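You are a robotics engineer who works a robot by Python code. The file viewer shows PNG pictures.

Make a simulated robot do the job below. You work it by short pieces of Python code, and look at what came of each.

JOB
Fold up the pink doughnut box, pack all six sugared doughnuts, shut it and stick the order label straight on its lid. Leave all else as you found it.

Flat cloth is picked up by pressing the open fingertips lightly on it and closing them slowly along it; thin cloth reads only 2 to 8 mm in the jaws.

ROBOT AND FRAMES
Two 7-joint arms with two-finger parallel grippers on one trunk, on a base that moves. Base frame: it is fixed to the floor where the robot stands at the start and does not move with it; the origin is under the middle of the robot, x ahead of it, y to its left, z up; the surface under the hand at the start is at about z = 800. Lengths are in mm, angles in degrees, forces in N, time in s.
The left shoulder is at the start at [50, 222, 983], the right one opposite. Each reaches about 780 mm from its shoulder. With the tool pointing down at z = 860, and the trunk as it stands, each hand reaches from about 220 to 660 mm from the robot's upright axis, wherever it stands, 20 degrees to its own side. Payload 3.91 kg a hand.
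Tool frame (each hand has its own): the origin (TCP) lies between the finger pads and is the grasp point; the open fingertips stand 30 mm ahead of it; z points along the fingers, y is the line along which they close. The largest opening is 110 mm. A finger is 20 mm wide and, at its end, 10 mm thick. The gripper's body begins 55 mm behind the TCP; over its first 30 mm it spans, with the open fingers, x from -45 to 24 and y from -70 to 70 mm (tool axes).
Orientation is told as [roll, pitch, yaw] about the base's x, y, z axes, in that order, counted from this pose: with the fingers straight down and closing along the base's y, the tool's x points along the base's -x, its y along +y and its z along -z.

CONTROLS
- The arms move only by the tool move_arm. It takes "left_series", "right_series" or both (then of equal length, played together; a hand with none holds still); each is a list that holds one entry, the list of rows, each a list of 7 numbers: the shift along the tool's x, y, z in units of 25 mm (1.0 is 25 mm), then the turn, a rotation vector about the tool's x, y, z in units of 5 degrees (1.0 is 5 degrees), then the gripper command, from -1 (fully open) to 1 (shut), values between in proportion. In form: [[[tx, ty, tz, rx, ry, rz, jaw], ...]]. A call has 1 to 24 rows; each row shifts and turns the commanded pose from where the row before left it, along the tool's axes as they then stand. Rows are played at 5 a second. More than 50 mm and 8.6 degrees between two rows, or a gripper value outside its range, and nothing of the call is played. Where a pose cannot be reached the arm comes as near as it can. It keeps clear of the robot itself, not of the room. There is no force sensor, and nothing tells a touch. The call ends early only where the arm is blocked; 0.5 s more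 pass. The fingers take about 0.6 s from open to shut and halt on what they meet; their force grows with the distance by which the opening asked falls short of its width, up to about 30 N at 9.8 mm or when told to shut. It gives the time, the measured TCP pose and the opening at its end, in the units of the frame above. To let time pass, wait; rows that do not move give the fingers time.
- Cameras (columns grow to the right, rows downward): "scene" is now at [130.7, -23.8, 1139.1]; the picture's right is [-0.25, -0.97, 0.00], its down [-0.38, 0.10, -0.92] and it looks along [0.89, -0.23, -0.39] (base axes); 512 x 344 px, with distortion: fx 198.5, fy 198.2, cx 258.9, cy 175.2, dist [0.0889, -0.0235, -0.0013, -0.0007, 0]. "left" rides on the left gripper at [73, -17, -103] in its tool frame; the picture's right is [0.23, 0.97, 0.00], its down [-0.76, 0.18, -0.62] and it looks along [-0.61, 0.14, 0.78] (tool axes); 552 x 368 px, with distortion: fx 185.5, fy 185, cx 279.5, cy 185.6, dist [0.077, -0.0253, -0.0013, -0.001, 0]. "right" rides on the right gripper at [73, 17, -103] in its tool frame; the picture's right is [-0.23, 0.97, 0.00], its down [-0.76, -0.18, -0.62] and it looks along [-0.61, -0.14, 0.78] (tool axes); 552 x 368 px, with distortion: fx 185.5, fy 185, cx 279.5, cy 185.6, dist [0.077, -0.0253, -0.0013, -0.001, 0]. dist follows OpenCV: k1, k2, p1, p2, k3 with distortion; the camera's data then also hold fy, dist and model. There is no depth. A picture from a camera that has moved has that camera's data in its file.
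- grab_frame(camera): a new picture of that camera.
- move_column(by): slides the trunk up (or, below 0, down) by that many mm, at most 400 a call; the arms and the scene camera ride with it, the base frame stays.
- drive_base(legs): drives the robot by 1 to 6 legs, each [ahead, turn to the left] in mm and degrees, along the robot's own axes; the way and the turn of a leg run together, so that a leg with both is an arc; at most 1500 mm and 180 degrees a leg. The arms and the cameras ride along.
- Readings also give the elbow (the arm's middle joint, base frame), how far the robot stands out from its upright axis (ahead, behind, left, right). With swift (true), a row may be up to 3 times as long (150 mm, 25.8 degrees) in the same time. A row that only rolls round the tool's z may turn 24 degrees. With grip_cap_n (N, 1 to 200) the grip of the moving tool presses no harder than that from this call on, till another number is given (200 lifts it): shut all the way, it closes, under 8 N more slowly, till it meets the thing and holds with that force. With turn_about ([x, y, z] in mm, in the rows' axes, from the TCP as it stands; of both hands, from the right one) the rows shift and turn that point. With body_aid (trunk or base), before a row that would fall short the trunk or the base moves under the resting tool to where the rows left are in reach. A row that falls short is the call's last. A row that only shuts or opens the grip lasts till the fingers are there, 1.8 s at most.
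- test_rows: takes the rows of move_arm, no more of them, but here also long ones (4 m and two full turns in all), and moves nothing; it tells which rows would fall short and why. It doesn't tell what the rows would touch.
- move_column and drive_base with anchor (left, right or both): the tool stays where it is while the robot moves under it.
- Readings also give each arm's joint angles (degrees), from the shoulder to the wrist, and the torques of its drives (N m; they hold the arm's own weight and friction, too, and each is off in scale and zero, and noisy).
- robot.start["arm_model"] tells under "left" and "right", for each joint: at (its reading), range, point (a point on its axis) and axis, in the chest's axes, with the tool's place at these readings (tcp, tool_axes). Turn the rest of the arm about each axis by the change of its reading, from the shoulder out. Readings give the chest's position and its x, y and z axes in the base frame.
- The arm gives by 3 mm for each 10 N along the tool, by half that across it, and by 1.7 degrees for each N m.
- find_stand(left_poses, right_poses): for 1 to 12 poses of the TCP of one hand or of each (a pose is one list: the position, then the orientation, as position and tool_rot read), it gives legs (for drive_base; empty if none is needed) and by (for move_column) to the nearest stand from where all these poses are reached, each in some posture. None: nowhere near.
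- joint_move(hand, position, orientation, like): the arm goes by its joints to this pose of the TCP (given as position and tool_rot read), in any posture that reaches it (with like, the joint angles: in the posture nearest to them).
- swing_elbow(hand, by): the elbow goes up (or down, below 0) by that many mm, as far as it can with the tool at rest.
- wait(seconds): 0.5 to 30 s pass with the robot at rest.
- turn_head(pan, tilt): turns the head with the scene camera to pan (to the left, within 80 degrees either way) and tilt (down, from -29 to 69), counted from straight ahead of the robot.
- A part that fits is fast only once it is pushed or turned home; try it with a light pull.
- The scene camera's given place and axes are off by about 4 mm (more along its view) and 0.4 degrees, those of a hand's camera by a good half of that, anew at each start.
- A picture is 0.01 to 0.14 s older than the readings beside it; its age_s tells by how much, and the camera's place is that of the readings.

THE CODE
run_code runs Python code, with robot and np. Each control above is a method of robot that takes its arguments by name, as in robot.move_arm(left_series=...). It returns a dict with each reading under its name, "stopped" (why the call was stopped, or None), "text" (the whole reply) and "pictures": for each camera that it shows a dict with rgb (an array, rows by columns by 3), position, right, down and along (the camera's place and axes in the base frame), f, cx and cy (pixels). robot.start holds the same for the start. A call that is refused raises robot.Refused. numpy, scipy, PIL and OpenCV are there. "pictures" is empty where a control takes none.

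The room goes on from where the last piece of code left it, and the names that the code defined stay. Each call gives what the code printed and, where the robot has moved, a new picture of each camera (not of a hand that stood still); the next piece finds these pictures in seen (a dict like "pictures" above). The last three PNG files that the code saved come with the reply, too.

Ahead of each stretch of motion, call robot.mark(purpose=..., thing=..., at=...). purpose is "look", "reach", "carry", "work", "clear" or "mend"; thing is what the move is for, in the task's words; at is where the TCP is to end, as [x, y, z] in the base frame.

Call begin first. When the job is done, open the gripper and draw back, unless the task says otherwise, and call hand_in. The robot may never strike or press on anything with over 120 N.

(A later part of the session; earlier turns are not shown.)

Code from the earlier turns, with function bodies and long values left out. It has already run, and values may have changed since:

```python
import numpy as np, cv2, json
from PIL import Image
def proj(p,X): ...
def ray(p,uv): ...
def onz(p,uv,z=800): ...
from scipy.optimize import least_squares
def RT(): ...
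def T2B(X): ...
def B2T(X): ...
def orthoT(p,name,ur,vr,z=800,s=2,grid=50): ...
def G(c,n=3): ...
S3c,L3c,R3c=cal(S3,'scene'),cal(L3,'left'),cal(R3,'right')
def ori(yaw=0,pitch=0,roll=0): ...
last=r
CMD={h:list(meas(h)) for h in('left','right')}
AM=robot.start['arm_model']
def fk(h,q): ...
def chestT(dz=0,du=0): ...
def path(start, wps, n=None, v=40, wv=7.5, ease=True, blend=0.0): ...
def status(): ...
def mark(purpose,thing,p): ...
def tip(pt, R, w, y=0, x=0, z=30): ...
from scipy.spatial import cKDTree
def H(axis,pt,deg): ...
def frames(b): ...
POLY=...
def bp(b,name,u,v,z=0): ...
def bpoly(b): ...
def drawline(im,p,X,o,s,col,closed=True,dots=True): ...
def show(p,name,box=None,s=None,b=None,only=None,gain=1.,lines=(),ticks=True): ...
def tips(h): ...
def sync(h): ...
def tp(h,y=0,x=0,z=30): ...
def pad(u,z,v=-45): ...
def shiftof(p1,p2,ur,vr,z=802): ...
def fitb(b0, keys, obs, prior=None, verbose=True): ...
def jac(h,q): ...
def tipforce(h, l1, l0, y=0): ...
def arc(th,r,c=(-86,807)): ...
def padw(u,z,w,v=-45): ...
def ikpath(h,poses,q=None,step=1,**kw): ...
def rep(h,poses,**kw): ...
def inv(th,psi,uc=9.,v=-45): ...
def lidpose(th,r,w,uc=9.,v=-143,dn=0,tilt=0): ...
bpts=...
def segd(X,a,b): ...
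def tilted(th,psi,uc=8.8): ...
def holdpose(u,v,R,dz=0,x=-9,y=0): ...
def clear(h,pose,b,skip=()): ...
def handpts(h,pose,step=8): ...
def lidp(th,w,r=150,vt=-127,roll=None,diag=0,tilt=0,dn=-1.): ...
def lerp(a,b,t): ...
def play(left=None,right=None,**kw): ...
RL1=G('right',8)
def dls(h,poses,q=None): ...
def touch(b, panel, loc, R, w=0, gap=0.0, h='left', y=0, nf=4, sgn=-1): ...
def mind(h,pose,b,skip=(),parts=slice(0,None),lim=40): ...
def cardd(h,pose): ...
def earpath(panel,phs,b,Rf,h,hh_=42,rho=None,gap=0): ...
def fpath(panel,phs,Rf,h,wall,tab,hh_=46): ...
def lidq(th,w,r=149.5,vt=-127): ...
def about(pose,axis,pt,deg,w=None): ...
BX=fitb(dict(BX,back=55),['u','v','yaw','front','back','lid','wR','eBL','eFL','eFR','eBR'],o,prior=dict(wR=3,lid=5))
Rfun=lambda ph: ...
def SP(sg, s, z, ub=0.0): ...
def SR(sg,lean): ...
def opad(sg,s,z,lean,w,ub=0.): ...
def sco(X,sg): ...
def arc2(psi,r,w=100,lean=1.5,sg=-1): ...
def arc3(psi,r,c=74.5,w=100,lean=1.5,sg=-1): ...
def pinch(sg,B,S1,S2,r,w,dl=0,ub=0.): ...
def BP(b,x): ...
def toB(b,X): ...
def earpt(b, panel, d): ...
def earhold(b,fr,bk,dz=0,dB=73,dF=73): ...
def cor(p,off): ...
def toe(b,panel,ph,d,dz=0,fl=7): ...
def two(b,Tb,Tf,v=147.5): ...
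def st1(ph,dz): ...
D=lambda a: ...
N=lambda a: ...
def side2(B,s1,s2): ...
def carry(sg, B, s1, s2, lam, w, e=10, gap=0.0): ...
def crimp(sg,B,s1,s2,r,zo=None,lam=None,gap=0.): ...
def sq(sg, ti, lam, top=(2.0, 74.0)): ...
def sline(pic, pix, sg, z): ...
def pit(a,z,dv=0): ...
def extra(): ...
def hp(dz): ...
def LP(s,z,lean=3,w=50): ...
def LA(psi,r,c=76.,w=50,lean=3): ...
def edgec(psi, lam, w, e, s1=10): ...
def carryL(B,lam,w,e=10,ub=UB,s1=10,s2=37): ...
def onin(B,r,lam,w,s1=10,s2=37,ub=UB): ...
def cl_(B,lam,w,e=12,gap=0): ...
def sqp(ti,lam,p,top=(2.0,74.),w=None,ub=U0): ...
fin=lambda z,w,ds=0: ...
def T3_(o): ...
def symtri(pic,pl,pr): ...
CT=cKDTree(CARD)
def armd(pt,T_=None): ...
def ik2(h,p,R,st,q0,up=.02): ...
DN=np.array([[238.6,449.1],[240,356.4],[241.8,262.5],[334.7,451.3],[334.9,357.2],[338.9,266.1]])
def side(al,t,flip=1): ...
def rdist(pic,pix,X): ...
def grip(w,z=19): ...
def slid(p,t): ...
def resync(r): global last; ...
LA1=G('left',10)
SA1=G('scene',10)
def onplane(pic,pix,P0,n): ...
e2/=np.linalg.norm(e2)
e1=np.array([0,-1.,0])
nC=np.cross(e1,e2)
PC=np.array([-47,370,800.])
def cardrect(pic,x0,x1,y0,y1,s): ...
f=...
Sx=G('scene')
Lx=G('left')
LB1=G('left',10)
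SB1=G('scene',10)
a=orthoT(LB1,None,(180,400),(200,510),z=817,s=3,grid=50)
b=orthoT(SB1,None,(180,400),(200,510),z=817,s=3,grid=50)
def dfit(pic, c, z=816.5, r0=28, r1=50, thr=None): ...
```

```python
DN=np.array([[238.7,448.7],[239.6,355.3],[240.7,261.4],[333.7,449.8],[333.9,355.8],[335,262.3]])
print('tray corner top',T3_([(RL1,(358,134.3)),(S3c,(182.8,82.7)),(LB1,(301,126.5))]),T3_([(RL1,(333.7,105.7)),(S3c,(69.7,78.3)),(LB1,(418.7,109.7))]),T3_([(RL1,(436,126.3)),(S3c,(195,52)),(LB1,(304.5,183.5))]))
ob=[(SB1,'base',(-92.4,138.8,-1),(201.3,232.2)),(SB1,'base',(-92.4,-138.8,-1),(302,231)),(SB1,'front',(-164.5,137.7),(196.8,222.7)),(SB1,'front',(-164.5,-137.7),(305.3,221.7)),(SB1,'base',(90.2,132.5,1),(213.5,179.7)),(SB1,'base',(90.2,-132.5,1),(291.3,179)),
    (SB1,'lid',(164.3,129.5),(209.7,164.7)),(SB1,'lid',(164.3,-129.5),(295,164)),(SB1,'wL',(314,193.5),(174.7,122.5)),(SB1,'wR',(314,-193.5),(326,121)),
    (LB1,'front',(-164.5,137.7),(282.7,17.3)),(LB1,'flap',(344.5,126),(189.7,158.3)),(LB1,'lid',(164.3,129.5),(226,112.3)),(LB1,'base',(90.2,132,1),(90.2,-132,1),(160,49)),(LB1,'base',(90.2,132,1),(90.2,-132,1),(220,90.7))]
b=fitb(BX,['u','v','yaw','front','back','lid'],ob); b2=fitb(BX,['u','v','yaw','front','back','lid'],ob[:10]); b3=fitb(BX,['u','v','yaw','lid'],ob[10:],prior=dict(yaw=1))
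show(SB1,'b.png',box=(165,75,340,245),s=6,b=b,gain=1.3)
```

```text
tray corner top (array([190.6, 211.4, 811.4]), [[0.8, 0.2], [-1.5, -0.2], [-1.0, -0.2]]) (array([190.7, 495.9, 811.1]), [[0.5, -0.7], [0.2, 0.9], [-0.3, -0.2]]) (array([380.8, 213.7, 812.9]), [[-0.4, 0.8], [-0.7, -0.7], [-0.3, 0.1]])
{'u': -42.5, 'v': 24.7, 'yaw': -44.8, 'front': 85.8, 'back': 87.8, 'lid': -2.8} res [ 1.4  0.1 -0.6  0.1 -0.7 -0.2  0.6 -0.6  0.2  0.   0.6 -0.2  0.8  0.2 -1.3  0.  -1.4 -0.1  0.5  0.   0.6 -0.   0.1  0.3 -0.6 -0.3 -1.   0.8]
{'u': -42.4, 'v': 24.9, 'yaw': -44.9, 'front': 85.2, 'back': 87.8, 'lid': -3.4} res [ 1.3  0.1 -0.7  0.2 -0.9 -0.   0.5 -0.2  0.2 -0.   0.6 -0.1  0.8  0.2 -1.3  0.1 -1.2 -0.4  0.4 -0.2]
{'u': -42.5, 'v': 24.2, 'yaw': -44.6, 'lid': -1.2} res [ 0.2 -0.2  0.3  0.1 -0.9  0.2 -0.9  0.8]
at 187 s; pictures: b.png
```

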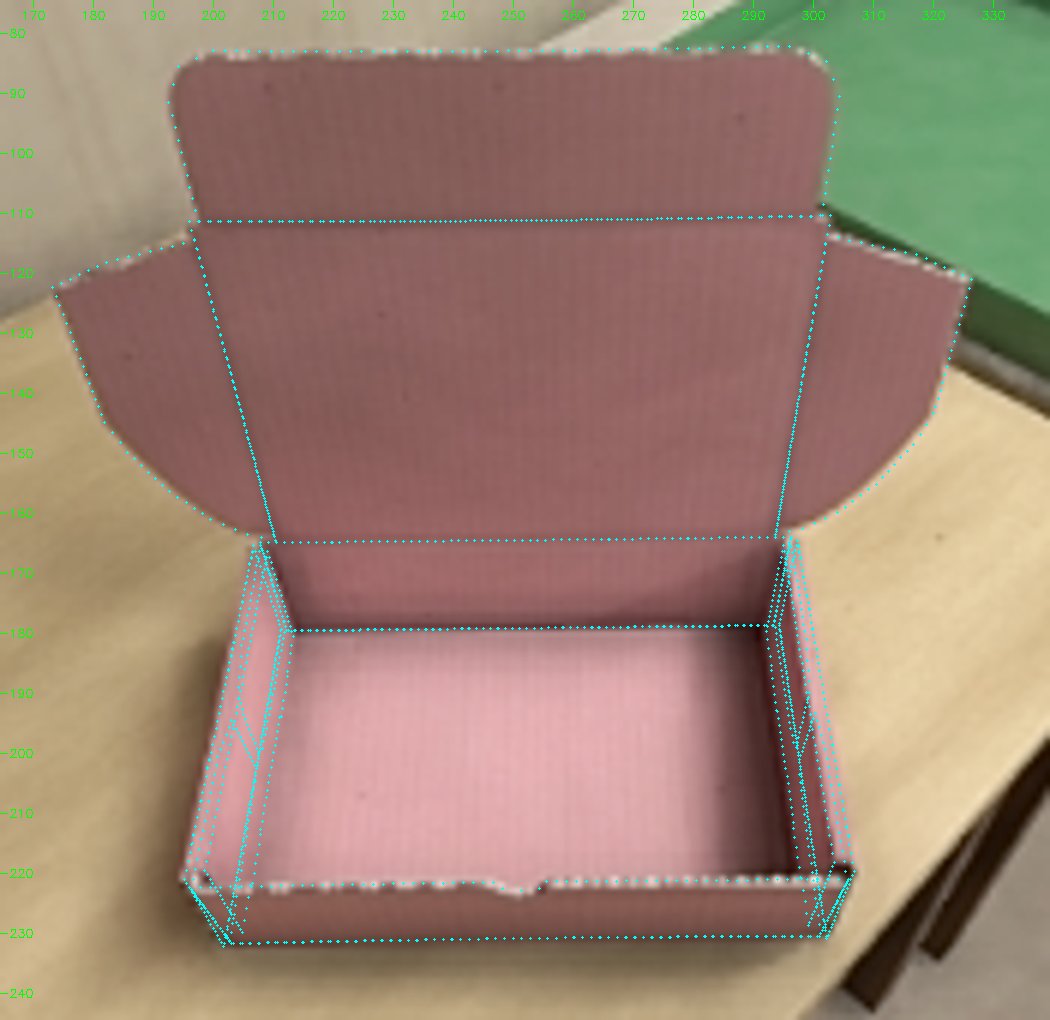

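```python
BX.update(u=-42.5,v=24.7,yaw=-44.8,front=85.8,back=87.8,lid=-2.8)
print(BX)
import inspect
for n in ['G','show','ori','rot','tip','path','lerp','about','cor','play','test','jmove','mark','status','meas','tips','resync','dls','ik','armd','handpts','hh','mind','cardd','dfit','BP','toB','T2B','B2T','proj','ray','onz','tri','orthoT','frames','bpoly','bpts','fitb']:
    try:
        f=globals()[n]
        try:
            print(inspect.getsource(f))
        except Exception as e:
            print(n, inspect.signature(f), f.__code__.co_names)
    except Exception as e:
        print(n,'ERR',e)
```

```text
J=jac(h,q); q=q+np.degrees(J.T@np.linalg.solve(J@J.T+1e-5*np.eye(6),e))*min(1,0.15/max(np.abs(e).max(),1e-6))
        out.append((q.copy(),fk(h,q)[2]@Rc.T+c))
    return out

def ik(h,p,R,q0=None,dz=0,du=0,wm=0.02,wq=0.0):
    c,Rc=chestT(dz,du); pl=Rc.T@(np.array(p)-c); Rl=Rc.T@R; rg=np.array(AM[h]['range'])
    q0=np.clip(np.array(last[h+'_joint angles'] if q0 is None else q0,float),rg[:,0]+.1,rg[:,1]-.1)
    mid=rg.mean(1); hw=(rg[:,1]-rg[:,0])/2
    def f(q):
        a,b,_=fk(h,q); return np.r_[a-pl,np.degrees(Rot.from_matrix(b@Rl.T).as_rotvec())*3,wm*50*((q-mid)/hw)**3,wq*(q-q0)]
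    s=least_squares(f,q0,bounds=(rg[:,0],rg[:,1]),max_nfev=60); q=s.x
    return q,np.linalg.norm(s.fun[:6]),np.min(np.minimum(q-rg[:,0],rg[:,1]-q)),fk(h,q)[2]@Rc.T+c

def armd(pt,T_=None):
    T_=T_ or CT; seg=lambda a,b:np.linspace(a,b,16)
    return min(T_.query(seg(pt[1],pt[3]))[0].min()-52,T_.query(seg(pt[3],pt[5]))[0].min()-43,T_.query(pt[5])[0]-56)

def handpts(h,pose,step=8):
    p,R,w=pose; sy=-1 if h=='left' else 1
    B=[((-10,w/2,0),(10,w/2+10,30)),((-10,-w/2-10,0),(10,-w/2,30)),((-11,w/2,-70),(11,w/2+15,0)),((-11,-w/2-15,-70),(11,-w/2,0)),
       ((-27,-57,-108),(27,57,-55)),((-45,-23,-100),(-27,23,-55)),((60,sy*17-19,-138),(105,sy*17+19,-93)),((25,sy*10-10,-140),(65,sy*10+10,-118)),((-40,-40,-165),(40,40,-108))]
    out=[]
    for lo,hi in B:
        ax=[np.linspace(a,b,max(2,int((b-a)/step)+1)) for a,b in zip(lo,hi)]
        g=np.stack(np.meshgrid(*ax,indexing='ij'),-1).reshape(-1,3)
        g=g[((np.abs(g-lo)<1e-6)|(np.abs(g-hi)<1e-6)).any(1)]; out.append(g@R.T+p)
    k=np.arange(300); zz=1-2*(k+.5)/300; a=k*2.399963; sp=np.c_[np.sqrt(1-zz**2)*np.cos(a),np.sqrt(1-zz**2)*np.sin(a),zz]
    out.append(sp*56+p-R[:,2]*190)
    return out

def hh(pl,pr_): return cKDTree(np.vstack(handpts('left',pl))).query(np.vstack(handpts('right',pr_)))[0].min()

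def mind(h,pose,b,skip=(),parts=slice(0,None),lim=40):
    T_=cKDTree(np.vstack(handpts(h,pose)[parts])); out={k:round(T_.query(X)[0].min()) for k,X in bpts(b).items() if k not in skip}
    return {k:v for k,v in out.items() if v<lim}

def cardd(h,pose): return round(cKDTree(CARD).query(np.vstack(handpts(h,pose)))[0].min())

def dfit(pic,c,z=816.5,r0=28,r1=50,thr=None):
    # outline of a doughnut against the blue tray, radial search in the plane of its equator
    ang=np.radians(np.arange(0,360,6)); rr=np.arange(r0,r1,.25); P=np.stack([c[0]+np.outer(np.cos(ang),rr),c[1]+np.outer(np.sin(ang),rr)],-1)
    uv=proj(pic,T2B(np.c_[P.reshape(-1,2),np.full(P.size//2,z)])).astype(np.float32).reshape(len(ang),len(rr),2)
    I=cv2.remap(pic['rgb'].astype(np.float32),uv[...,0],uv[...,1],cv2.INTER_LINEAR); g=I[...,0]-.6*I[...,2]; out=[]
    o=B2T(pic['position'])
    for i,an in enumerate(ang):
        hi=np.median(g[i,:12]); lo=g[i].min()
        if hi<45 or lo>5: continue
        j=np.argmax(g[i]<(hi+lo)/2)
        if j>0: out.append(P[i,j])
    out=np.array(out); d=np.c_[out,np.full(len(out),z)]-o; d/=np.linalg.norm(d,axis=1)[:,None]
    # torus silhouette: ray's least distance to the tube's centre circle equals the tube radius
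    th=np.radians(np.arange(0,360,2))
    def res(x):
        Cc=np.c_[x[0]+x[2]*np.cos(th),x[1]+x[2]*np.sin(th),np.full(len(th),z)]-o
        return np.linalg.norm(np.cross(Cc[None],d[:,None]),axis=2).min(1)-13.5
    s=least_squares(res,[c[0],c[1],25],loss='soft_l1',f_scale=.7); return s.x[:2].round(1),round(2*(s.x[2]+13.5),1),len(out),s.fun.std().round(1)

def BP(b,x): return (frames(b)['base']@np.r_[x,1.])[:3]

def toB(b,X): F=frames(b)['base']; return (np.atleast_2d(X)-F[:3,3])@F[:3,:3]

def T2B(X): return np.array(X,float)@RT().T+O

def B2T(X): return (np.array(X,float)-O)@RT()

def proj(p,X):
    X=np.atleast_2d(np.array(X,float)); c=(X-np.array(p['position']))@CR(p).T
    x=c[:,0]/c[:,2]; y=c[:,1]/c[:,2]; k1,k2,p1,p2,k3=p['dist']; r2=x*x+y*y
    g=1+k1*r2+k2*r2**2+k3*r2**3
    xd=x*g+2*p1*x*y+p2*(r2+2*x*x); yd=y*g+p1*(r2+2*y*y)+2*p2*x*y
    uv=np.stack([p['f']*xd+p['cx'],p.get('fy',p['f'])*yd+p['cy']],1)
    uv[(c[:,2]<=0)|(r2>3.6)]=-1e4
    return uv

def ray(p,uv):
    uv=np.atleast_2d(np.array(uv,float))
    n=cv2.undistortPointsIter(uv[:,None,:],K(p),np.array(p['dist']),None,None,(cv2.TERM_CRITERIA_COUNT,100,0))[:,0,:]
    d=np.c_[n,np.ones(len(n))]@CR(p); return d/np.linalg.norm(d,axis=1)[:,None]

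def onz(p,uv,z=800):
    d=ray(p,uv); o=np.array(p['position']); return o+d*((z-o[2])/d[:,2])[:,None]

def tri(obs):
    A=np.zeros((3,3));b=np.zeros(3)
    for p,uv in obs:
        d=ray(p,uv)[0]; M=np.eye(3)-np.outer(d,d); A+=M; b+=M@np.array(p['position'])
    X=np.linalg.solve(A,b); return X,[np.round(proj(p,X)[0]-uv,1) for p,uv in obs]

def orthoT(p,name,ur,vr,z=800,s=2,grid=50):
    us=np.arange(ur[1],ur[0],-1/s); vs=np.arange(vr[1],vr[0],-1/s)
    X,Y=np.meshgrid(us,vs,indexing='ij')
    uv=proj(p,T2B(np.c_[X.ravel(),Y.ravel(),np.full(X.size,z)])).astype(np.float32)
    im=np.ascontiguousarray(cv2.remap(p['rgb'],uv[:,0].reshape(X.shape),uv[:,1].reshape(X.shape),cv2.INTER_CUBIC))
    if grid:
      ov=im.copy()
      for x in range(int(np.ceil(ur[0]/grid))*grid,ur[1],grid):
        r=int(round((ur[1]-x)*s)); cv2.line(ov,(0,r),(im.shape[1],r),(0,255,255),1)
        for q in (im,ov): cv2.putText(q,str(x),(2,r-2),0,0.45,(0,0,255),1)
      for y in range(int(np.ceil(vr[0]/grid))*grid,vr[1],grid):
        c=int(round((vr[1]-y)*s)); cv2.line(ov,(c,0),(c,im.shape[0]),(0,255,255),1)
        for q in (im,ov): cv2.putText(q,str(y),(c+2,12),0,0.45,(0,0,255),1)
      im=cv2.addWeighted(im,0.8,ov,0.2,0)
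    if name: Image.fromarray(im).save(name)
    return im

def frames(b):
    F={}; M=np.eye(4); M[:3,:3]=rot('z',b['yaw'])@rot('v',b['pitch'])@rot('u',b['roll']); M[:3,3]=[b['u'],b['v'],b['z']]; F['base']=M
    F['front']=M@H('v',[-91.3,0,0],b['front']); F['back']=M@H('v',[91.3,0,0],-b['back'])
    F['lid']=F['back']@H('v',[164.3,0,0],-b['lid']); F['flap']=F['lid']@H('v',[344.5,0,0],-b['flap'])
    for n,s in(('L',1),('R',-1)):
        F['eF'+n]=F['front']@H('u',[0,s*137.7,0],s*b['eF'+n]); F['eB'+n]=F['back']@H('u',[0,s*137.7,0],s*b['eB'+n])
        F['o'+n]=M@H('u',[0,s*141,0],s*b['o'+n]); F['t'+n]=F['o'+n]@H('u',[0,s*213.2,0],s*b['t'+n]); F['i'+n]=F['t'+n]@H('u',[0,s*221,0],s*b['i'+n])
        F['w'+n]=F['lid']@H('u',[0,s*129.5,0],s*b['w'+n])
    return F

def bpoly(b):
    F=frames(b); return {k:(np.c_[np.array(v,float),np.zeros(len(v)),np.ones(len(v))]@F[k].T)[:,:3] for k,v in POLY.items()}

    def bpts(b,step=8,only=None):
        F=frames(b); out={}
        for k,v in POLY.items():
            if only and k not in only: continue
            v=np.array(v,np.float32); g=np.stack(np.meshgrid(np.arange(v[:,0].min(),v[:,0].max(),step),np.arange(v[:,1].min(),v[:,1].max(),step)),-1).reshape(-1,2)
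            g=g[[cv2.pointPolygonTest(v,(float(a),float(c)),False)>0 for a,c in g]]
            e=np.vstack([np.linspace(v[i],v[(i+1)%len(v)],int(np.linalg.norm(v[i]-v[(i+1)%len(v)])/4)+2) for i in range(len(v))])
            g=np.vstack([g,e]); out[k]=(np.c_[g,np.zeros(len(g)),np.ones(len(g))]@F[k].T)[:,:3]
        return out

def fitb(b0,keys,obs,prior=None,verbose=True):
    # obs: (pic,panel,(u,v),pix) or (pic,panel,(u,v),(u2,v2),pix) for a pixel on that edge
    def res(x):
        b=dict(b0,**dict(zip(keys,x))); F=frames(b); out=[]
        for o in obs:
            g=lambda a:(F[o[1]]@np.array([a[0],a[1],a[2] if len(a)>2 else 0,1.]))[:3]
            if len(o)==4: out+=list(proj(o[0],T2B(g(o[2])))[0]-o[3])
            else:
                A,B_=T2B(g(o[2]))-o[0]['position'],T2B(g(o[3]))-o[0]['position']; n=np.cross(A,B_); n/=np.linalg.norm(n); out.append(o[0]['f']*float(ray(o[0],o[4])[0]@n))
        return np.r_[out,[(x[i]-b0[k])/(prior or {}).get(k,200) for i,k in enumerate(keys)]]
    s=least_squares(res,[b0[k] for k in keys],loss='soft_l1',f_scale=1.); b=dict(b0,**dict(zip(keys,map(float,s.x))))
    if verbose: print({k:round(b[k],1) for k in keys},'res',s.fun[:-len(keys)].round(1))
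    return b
at 187 s; pictures: none, as the robot has not moved
```

```python
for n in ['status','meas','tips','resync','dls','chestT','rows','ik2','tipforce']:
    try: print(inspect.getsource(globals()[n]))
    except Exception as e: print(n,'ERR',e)
print(BX); print(POLY); print(DN); print(CMD)
S=G('scene',4); L=G('left',4)
show(S,'s.png',None,2,BX); show(L,'l.png',None,2,BX)
```

```text
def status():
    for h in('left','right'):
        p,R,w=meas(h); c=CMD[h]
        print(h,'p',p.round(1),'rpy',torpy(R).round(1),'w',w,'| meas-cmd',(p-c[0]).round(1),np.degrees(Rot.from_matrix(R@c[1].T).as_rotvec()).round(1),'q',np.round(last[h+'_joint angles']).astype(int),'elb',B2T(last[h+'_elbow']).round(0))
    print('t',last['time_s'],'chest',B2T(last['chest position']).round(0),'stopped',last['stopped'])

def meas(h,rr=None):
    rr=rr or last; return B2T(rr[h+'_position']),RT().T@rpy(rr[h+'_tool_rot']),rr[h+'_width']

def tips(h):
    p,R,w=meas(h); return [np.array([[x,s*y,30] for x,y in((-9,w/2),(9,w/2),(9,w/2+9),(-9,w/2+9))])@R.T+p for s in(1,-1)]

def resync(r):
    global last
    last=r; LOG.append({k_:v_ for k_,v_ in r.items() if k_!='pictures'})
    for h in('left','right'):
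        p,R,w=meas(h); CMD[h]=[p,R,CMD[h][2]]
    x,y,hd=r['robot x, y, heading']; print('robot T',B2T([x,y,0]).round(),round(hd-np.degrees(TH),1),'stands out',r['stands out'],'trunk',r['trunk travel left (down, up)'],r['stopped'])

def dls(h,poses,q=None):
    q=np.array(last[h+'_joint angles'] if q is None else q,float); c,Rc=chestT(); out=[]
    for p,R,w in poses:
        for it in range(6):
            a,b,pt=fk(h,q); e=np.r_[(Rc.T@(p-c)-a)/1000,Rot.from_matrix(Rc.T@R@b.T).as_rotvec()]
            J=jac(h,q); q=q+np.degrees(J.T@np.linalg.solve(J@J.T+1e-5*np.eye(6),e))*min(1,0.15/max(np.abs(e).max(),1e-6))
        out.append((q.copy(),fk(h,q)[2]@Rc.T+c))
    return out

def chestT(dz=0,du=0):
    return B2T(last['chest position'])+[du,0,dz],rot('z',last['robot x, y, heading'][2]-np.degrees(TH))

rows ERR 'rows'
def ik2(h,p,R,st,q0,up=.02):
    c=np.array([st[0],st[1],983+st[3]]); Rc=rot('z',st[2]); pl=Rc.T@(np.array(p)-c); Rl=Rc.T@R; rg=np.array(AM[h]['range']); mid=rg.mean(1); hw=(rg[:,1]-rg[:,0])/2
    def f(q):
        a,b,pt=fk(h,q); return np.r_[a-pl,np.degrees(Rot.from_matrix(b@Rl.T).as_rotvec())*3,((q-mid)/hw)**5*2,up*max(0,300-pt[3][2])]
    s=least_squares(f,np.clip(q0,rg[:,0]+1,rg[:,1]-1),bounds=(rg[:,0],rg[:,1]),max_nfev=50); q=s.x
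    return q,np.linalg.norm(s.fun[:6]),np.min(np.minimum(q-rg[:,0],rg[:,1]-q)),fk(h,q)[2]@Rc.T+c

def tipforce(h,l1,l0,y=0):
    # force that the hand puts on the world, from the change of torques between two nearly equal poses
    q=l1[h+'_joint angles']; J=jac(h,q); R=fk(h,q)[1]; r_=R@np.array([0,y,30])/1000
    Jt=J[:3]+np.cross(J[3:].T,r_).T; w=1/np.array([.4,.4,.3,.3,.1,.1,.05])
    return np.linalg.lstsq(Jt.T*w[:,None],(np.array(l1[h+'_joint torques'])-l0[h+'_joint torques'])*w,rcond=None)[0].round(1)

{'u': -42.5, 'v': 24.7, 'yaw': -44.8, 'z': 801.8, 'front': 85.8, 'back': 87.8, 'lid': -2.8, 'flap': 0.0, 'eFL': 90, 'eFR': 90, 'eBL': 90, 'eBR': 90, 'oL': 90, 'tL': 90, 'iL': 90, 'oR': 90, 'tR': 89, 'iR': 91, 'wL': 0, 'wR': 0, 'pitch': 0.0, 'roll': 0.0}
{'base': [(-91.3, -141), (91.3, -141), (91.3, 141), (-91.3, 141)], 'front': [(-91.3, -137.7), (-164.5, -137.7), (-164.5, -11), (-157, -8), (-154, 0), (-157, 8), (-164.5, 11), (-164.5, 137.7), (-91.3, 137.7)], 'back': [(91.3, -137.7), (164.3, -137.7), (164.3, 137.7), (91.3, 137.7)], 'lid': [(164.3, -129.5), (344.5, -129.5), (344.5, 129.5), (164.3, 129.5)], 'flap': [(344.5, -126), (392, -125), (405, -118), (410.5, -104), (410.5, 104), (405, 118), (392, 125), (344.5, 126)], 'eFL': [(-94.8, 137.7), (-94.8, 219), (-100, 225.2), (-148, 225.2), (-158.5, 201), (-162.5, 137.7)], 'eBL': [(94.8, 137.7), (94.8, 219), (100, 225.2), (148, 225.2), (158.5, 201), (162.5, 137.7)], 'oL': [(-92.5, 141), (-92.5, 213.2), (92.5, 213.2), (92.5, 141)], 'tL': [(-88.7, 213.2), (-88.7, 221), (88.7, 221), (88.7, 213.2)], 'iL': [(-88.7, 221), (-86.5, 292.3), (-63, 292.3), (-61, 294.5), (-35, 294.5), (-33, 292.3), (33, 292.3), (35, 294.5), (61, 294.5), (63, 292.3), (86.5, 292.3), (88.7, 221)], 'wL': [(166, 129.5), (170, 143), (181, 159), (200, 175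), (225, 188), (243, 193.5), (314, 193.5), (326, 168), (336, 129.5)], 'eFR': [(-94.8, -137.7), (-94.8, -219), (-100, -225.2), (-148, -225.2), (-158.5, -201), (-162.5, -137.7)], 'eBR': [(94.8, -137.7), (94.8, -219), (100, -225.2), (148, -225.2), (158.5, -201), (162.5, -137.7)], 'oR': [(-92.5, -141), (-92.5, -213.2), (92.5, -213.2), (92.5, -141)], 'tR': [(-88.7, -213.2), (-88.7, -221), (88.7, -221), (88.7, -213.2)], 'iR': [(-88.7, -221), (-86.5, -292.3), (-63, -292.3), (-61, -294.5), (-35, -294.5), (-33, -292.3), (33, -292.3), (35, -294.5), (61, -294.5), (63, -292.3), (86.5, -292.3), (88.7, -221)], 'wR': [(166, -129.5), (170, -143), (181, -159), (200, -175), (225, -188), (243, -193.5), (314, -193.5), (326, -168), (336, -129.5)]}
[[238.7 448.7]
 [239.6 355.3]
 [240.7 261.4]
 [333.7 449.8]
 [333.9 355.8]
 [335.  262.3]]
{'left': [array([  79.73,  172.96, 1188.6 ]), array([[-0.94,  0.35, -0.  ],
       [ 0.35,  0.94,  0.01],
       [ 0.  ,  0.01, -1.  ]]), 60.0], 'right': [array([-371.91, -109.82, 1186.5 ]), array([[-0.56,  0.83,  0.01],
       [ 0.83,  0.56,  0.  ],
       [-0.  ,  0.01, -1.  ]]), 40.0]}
at 187 s; pictures: s.png, l.png
```

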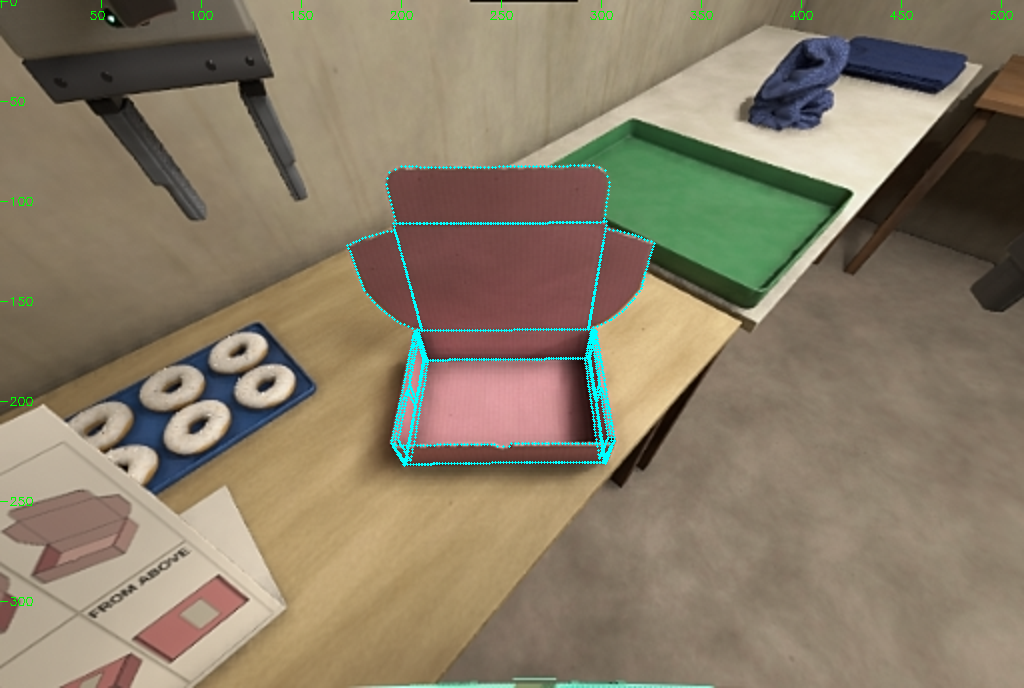

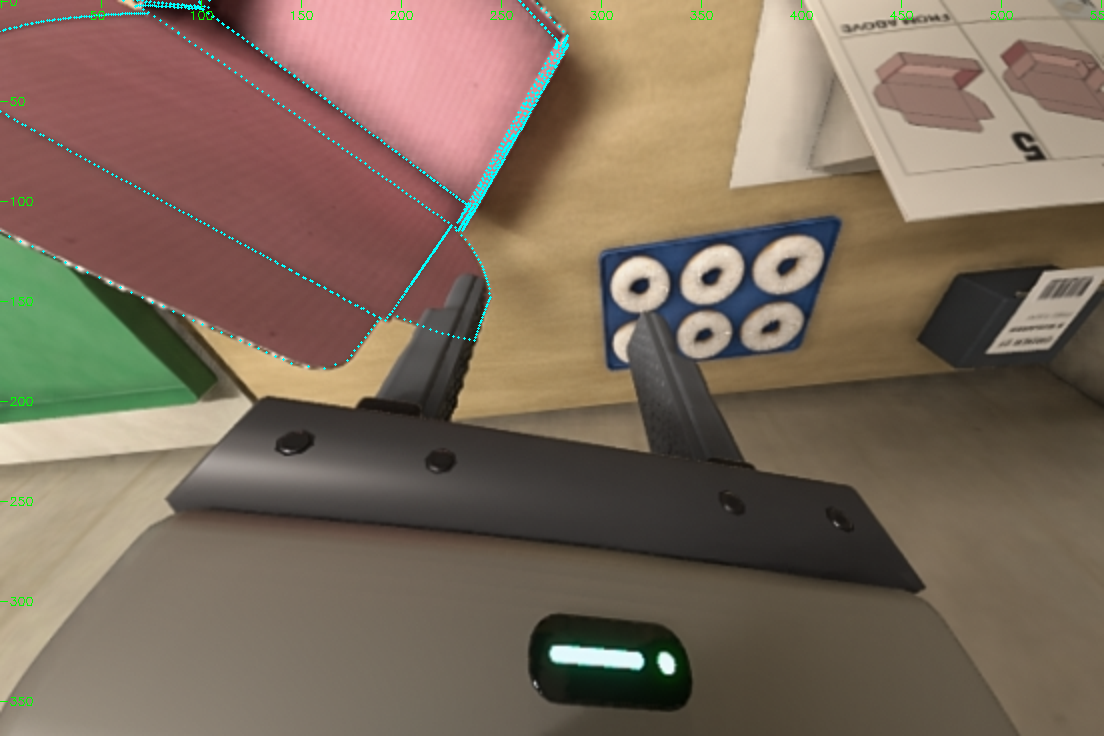

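```python
print(AM['left']['range'])
for x in (42,-42):
  for y in (-83,0,83):
    for yaw,pit in ((0,0),(0,-8),(0,8),(-10,-8),(10,-8)):
        R=ori(yaw,pit,0); c=BP(BX,[x,y,0]); c[2]=812
        po=tip(c,R,85)
        print(x,y,yaw,pit,'axis',R[:,2].round(2),mind('left',po,BX,skip=('base',),lim=15))
```

```text
[[-66.0, 170.0], [-23.0, 147.0], [-147.0, 147.0], [2.0, 144.0], [-164.0, 164.0], [-115.0, 115.0], [-172.0, 172.0]]
42 -83 0 0 axis [ 0.  0. -1.] {'back': 3, 'lid': 2, 'eBR': 7, 'oR': 9, 'tR': 4, 'iR': 4, 'wR': 13}
42 -83 0 -8 axis [ 0.14  0.   -0.99] {'back': 6, 'lid': 4, 'eBR': 3, 'oR': 3, 'tR': 3, 'iR': 1, 'wR': 13}
42 -83 0 8 axis [-0.14  0.   -0.99] {'back': 2, 'lid': 1, 'flap': 2, 'eBR': 10, 'oR': 13, 'tR': 9, 'iR': 6, 'wR': 13}
42 -83 -10 -8 axis [ 0.14 -0.02 -0.99] {'back': 12, 'lid': 10, 'eBR': 2, 'oR': 0, 'tR': 2, 'iR': 1, 'wR': 13}
42 -83 10 -8 axis [ 0.14  0.02 -0.99] {'back': 3, 'lid': 2, 'eBR': 6, 'oR': 9, 'tR': 1, 'iR': 1, 'wR': 12}
42 0 0 0 axis [ 0.  0. -1.] {'back': 3, 'lid': 2}
42 0 0 -8 axis [ 0.14  0.   -0.99] {'back': 6, 'lid': 5}
42 0 0 8 axis [-0.14  0.   -0.99] {'back': 3, 'lid': 0, 'flap': 2}
42 0 -10 -8 axis [ 0.14 -0.02 -0.99] {'back': 13, 'lid': 10}
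42 0 10 -8 axis [ 0.14  0.02 -0.99] {'back': 2, 'lid': 4}
42 83 0 0 axis [ 0.  0. -1.] {'back': 4, 'lid': 2, 'eBL': 7, 'oL': 10, 'tL': 3, 'iL': 3}
42 83 0 -8 axis [ 0.14  0.   -0.99] {'back': 6, 'lid': 4, 'eBL': 9, 'oL': 13, 'tL': 9, 'iL': 5}
42 83 0 8 axis [-0.14  0.   -0.99] {'back': 1, 'lid': 1, 'flap': 2, 'eBL': 2, 'oL': 4, 'tL': 4, 'iL': 3, 'wL': 3}
42 83 -10 -8 axis [ 0.14 -0.02 -0.99] {'back': 12, 'lid': 10, 'eBL': 5, 'oL': 8, 'tL': 4, 'iL': 2}
42 83 10 -8 axis [ 0.14  0.02 -0.99] {'back': 2, 'lid': 2, 'iL': 12}
-42 -83 0 0 axis [ 0.  0. -1.] {'front': 4, 'eFR': 6, 'oR': 10, 'tR': 3, 'iR': 2}
-42 -83 0 -8 axis [ 0.14  0.   -0.99] {'front': 2, 'eFR': 1, 'oR': 4, 'tR': 4, 'iR': 3}
-42 -83 0 8 axis [-0.14  0.   -0.99] {'front': 7, 'eFR': 9, 'oR': 13, 'tR': 9, 'iR': 6}
-42 -83 -10 -8 axis [ 0.14 -0.02 -0.99] {'front': 5, 'eFR': 2, 'eBR': 14, 'oR': 1, 'tR': 1, 'iR': 1}
-42 -83 10 -8 axis [ 0.14  0.02 -0.99] {'front': 3, 'eFR': 7, 'eBR': 13, 'oR': 9, 'tR': 1, 'iR': 1}
-42 0 0 0 axis [ 0.  0. -1.] {'front': 5}
-42 0 0 -8 axis [ 0.14  0.   -0.99] {'front': 0}
-42 0 0 8 axis [-0.14  0.   -0.99] {'front': 6}
-42 0 -10 -8 axis [ 0.14 -0.02 -0.99] {'front': 6}
-42 0 10 -8 axis [ 0.14  0.02 -0.99] {'front': 1}
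-42 83 0 0 axis [ 0.  0. -1.] {'front': 5, 'eFL': 7, 'oL': 10, 'tL': 4, 'iL': 3}
-42 83 0 -8 axis [ 0.14  0.   -0.99] {'front': 0, 'eFL': 9, 'oL': 13, 'tL': 9, 'iL': 6}
-42 83 0 8 axis [-0.14  0.   -0.99] {'front': 7, 'eFL': 2, 'oL': 3, 'tL': 3, 'iL': 2}
-42 83 -10 -8 axis [ 0.14 -0.02 -0.99] {'front': 6, 'eFL': 4, 'oL': 7, 'tL': 4, 'iL': 3}
-42 83 10 -8 axis [ 0.14  0.02 -0.99] {'front': 3, 'iL': 12}
at 187 s; pictures: none, as the robot has not moved
```

```python
BT=cKDTree(np.vstack(list(bpts(BX,5).values())))
def chk(poses,h='left',q=None,every=1,verbose=True,skip=('base',)):
    out=dls(h,poses,q); rg=np.array(AM[h]['range']); rowsx=[]
    for i,(po,(q_,pt)) in enumerate(zip(poses,out)):
        H_=np.vstack(handpts(h,po))
        r_=(round(armd(pt)),round(CT.query(H_)[0].min()),round(armd(pt,BT)),round(BT.query(H_)[0].min()),round(np.minimum(q_-rg[:,0],rg[:,1]-q_).min()),round(np.linalg.norm(pt[5]-pt[1])))
        rowsx.append(r_)
        if verbose and (i%every==0 or i==len(poses)-1): print(i,np.round(po[0]),'q',q_.round().astype(int),'elb',pt[3].round(),'armcard,handcard,armbox,handbox,jmargin,reach',r_)
    print('min',np.array(rowsx).min(0),'maxreach',np.array(rowsx)[:,5].max())
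    return out[-1][0]
def pickpose(c,z=813,w=92,yaw=45,pitch=0): return tip([c[0],c[1],z],ori(yaw,pitch,0),w)
def up(po,dz,w=None): return (po[0]+[0,0,dz],po[1],po[2] if w is None else w)
hov=pickpose(DN[2],868,94)
P=path(tuple(CMD['left']),[(np.array([190,250,1080.]),ori(15),80),hov],blend=2)
q1=chk(P)
for i in range(6):
    print('D',i); chk(path(hov,[pickpose(DN[i],868),pickpose(DN[i])]),q=q1,every=100)
```

```text
0 [  88.  179. 1180.] q [ 137   46 -126  106  -60   85 -105] elb [  86.  466. 1389.] armcard,handcard,armbox,handbox,jmargin,reach (233, 171, 242, 121, 21, 386)
1 [ 105.  191. 1164.] q [ 137   49 -128  106  -62   83 -102] elb [  90.  477. 1380.] armcard,handcard,armbox,handbox,jmargin,reach (228, 151, 234, 120, 19, 385)
2 [ 126.  206. 1143.] q [ 136   52 -131  106  -65   82  -99] elb [  93.  490. 1368.] armcard,handcard,armbox,handbox,jmargin,reach (222, 129, 225, 121, 16, 385)
3 [ 147.  220. 1121.] q [ 135   55 -134  105  -68   80  -95] elb [  96.  500. 1356.] armcard,handcard,armbox,handbox,jmargin,reach (215, 112, 220, 111, 13, 389)
4 [ 166.  232. 1098.] q [ 133   57 -137  104  -70   77  -92] elb [  99.  507. 1345.] armcard,handcard,armbox,handbox,jmargin,reach (208, 103, 216, 107, 10, 394)
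5 [ 183.  242. 1071.] q [ 131   58 -139  102  -72   74  -88] elb [ 103.  510. 1335.] armcard,handcard,armbox,handbox,jmargin,reach (189, 97, 211, 108, 8, 401)
6 [ 197.  249. 1042.] q [ 127   59 -141   99  -74   70  -85] elb [ 107.  508. 1324.] armcard,handcard,armbox,handbox,jmargin,reach (170, 98, 206, 114, 6, 409)
7 [ 209.  254. 1010.] q [ 123   58 -142   97  -75   66  -81] elb [ 112.  501. 1314.] armcard,handcard,armbox,handbox,jmargin,reach (150, 97, 190, 119, 5, 420)
8 [219. 257. 975.] q [ 117   57 -143   93  -75   61  -77] elb [ 117.  489. 1302.] armcard,handcard,armbox,handbox,jmargin,reach (131, 103, 171, 97, 4, 432)
9 [229. 259. 940.] q [ 111   55 -143   89  -74   56  -74] elb [ 122.  476. 1288.] armcard,handcard,armbox,handbox,jmargin,reach (114, 111, 155, 80, 4, 447)
10 [237. 261. 912.] q [ 106   53 -143   84  -73   52  -71] elb [ 126.  464. 1274.] armcard,handcard,armbox,handbox,jmargin,reach (102, 122, 146, 77, 4, 460)
11 [241. 261. 898.] q [ 104   52 -143   82  -72   51  -70] elb [ 127.  458. 1266.] armcard,handcard,armbox,handbox,jmargin,reach (96, 115, 143, 77, 4, 468)
min [ 96  97 143  77   4 385] maxreach 468
D 0
0 [241. 277. 898.] q [ 105   54 -144   84  -74   50  -71] elb [ 126.  471. 1268.] armcard,handcard,armbox,handbox,jmargin,reach (93, 106, 157, 91, 3, 462)
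7 [239. 449. 843.] q [ 109   76 -157   86  -79   42  -88] elb [  91.  580. 1244.] armcard,handcard,armbox,handbox,jmargin,reach (55, 60, 313, 259, -10, 455)
min [ 55  60 157  91 -10 434] maxreach 462
D 1
0 [241. 275. 898.] q [ 105   54 -144   84  -73   50  -71] elb [ 126.  470. 1267.] armcard,handcard,armbox,handbox,jmargin,reach (94, 107, 155, 90, 3, 463)
5 [240. 355. 843.] q [ 100   63 -148   84  -76   42  -77] elb [ 119.  511. 1244.] armcard,handcard,armbox,handbox,jmargin,reach (65, 61, 222, 167, -1, 462)
min [ 65  61 155  90  -2 445] maxreach 463
D 2
0 [241. 261. 892.] q [ 103   52 -143   81  -72   50  -70] elb [ 128.  456. 1263.] armcard,handcard,armbox,handbox,jmargin,reach (93, 112, 141, 77, 4, 470)
3 [241. 261. 843.] q [  94   48 -141   75  -71   44  -72] elb [ 130.  436. 1234.] armcard,handcard,armbox,handbox,jmargin,reach (70, 97, 133, 76, 6, 488)
min [ 70  97 133  76   4 470] maxreach 488
D 3
0 [247. 274. 898.] q [ 104   54 -143   82  -72   51  -72] elb [ 126.  467. 1266.] armcard,handcard,armbox,handbox,jmargin,reach (97, 111, 157, 91, 4, 469)
8 [334. 450. 843.] q [  86   64 -138   53  -54   50 -114] elb [ 117.  517. 1211.] armcard,handcard,armbox,handbox,jmargin,reach (82, 154, 343, 285, 9, 542)
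min [ 82 108 157  91   3 469] maxreach 542
D 4
0 [250. 271. 898.] q [ 103   53 -143   80  -72   51  -73] elb [ 127.  464. 1264.] armcard,handcard,armbox,handbox,jmargin,reach (98, 115, 156, 90, 4, 473)
6 [334. 356. 843.] q [  84   53 -135   50  -56   52 -104] elb [ 127.  463. 1203.] armcard,handcard,armbox,handbox,jmargin,reach (83, 154, 260, 204, 12, 547)
min [ 83 115 156  90   4 473] maxreach 547
D 5
0 [254. 262. 898.] q [ 102   51 -142   78  -70   51  -74] elb [ 128.  454. 1262.] armcard,handcard,armbox,handbox,jmargin,reach (101, 123, 149, 82, 5, 480)
5 [335. 262. 843.] q [  79   39 -130   36  -54   57 -100] elb [ 121.  390. 1179.] armcard,handcard,armbox,handbox,jmargin,reach (65, 172, 185, 136, 17, 569)
min [ 65 123 149  82   5 480] maxreach 569
at 187 s; pictures: none, as the robot has not moved
```

```python
mark('reach','first sugared doughnut',pickpose(DN[2])[0])
play(left=P)
L=G('left',4); S=G('scene',4); LH0=L
for i in range(6):
    try: print(i,DN[i],dfit(L,DN[i]))
    except Exception as e: print(i,e)
ring=lambda c,r=39.5,z=816.5:np.c_[c[0]+r*np.cos(np.linspace(0,2*np.pi,40)),c[1]+r*np.sin(np.linspace(0,2*np.pi,40)),np.full(40,z)]
show(L,'l.png',(140,0,440,240),4,lines=[ring(c) for c in DN])
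```

```text
left p [239.  260.1 900. ] rpy [-0.1  0.1 45. ] w 93.1 | meas-cmd [-1.7 -1.3  2. ] [-0.1  0.  -0. ] q [  92   58 -122   82  -84   60  -68] elb [ 125.  484. 1235.]
right p [-372.1 -109.9 1186.7] rpy [  0.4   0.  -56. ] w 40.4 | meas-cmd [-0.2 -0.1  0.2] [ 0.1  0.1 -0.2] q [ 126   80  -96  128  -66  108 -116] elb [-646. -126. 1279.]
t 190.7 chest [-361.  312. 1238.] stopped None
0 [238.7 448.7] (array([253.5, 436.5]), np.float64(39.7), 4, np.float64(0.1))
1 [239.6 355.3] (array([245.3, 356.5]), np.float64(77.2), 30, np.float64(0.4))
2 [240.7 261.4] (array([243.9, 263.5]), np.float64(79.2), 55, np.float64(0.8))
3 operands could not be broadcast together with shapes (0,2) (3,) 
4 [333.9 355.8] (array([335.5, 357.7]), np.float64(76.4), 30, np.float64(0.4))
5 [335.  262.3] (array([342.1, 264.6]), np.float64(84.6), 23, np.float64(0.4))
at 191 s; pictures: scene, left, l.png
```

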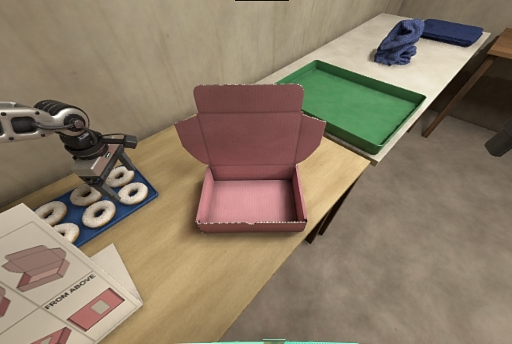

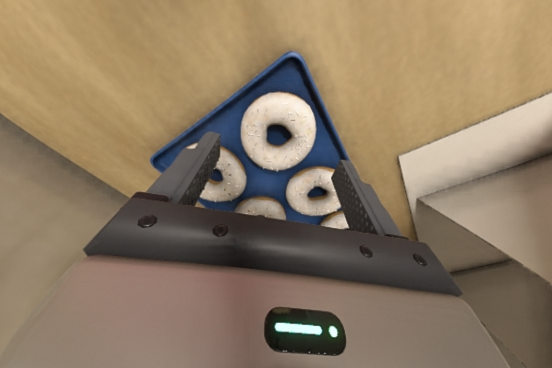

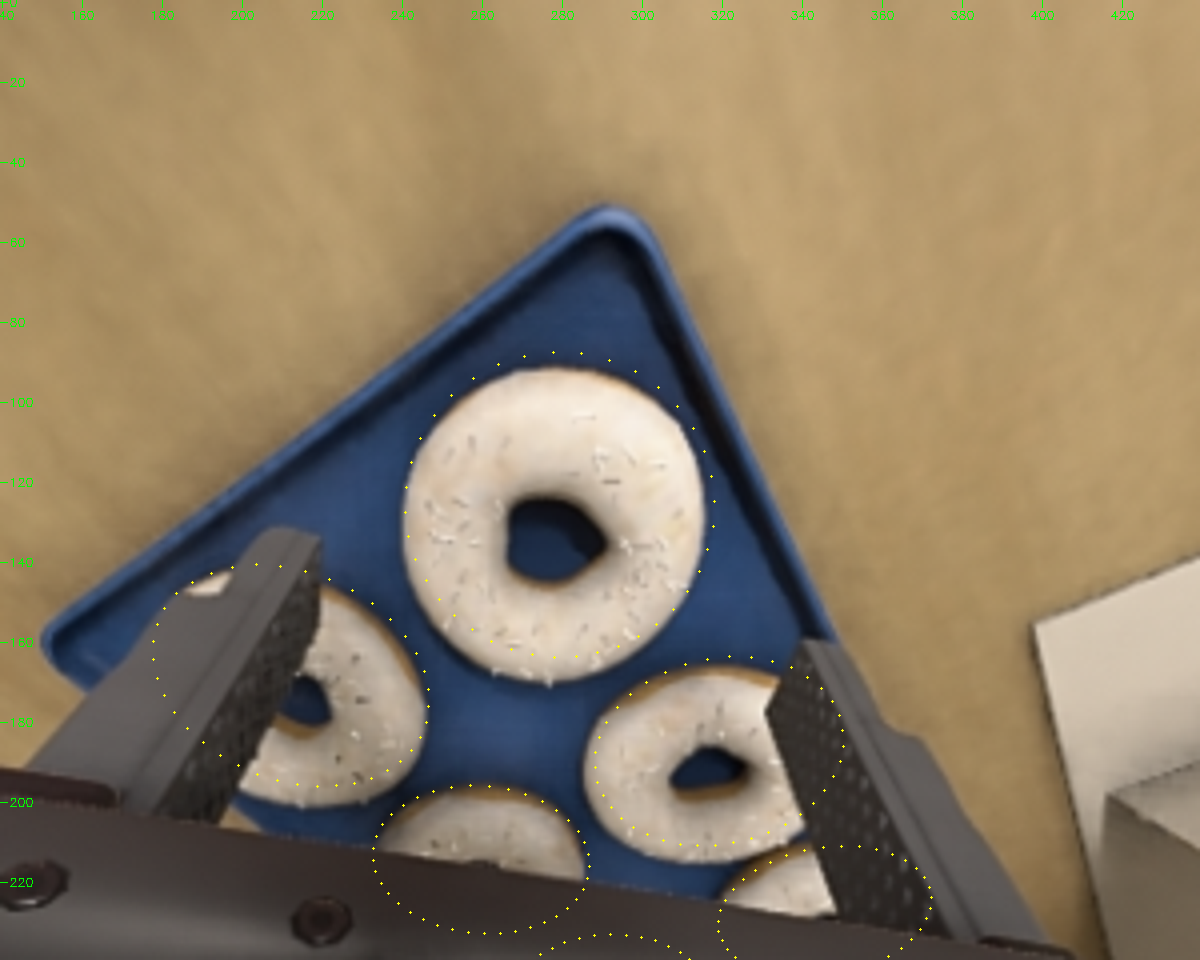

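```python
def armnow(h='left'):
    c,Rc=chestT(); return fk(h,np.array(last[h+'_joint angles']))[2]@Rc.T+c
pt=armnow(); print(pt.round(),armd(pt))
print(last['text'])
im=orthoT(L,None,(180,400),(190,420),z=812,s=4,grid=20); Image.fromarray(im).save('o.png')
for z in (813,816.5,820): print(z,dfit(L,[243.9,263.5],z))
```

```text
[[-214.  388. 1238.]
 [-169.  434. 1238.]
 [ -82.  454. 1240.]
 [ 125.  485. 1233.]
 [ 175.  418. 1188.]
 [ 240.  262. 1090.]
 [ 240.  262. 1035.]] 84.99227438634722
time_s: 190.7
left_position: [831.5, -311.8, 900.0]
left_tool_rot: [-0.1, 0.1, 36.8]
left_width: 93.1
left_joint angles: [91.9, 58.3, -122.3, 82.4, -84.4, 59.6, -67.8]
left_joint torques: [10.68, 0.91, 5.23, -0.67, -0.07, 0.03, -0.14]
left_elbow: [750.7, -73.9, 1234.9]
right_position: [173.9, -591.1, 1186.7]
right_tool_rot: [0.4, 0.0, -64.2]
right_width: 40.4
right_joint angles: [126.0, 79.5, -96.5, 128.5, -66.1, 107.7, -116.5]
right_joint torques: [4.79, -4.36, 3.11, -2.49, -0.07, -0.09, 0.06]
right_elbow: [-99.7, -567.7, 1278.7]
left joints allow a turn about the tool's z of: [100.0, -240.0]
trunk travel left (down, up): [-480.0, 3.0]
robot x, y, heading: [247.7, -174.2, -53.3]
stands out: [522.0, 293.0, 533.0, 574.0]
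chest position: [244.7, -174.8, 1238.1]
chest axes: [[0.5993, -0.8005, 0.0], [0.8005, 0.5993, 0.0], [0.0, 0.0, 1.0]]
head pan, tilt: [-0.1, 51.9]
813 (array([245.1, 265. ]), np.float64(81.1), 60, np.float64(0.9))
816.5 (array([244.3, 263.8]), np.float64(79.6), 60, np.float64(0.9))
820 (array([243.5, 262.5]), np.float64(78.1), 60, np.float64(0.9))
at 191 s; pictures: o.png
```

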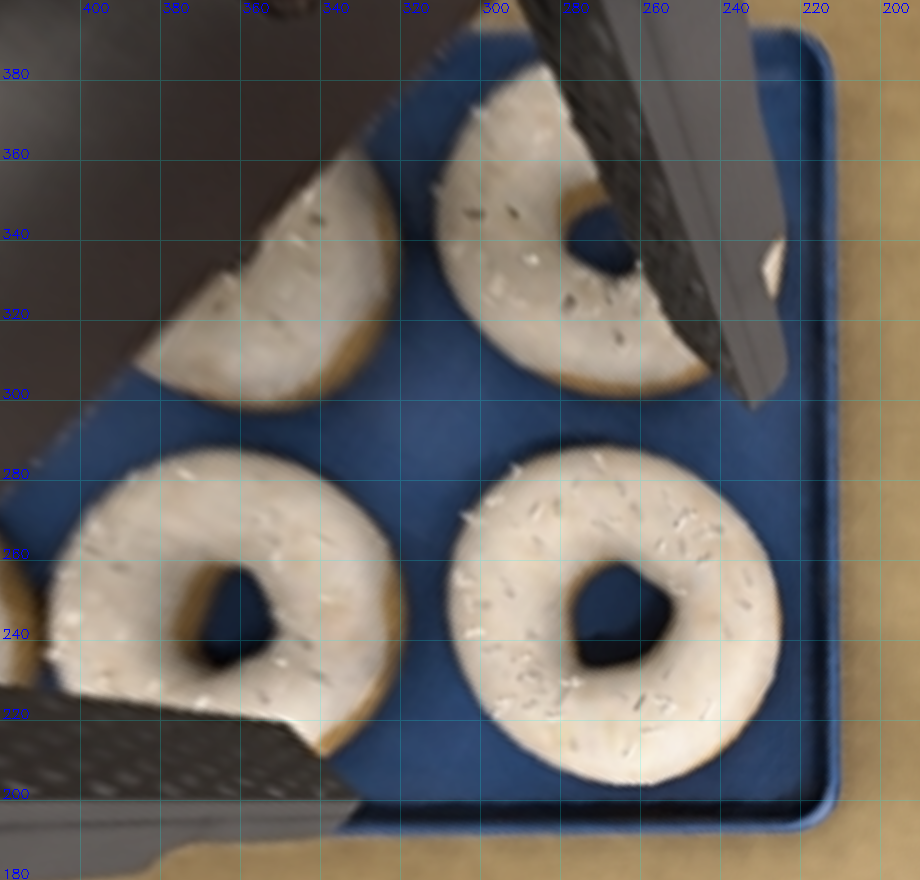

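```python
offL=np.array([-1.7,-1.3,1.2])
g=cor(pickpose([244.3,263.8],809.5,90),offL)
mark('reach','first sugared doughnut',g[0]+offL)
P=path(tuple(CMD['left']),[up(g,28,92),g],v=22)
play(left=P+[(g[0],g[1],0)],grip_cap_n=4)
L=G('left',4); S=G('scene',3)
show(L,'l.png',(140,60,440,260),4,lines=[ring([244.3,263.8])])
print(dfit(L,[244.3,263.8]))
```

```text
left p [243.5 266.9 837.9] rpy [ 0.   0.  45.2] w 79.2 | meas-cmd [-2.5  1.8 -0.4] [0.  0.  0.2] q [  82   54 -122   74  -83   52  -71] elb [ 124.  465. 1203.]
right p [-372.1 -109.9 1186.7] rpy [  0.4   0.  -56. ] w 40.4 | meas-cmd [-0.2 -0.1  0.2] [ 0.1  0.1 -0.2] q [ 126   80  -96  128  -66  108 -116] elb [-646. -126. 1279.]
t 194.1 chest [-361.  312. 1238.] stopped None
(array([242.5, 264.3]), np.float64(79.0), 52, np.float64(0.8))
at 194 s; pictures: scene, left, l.png
```

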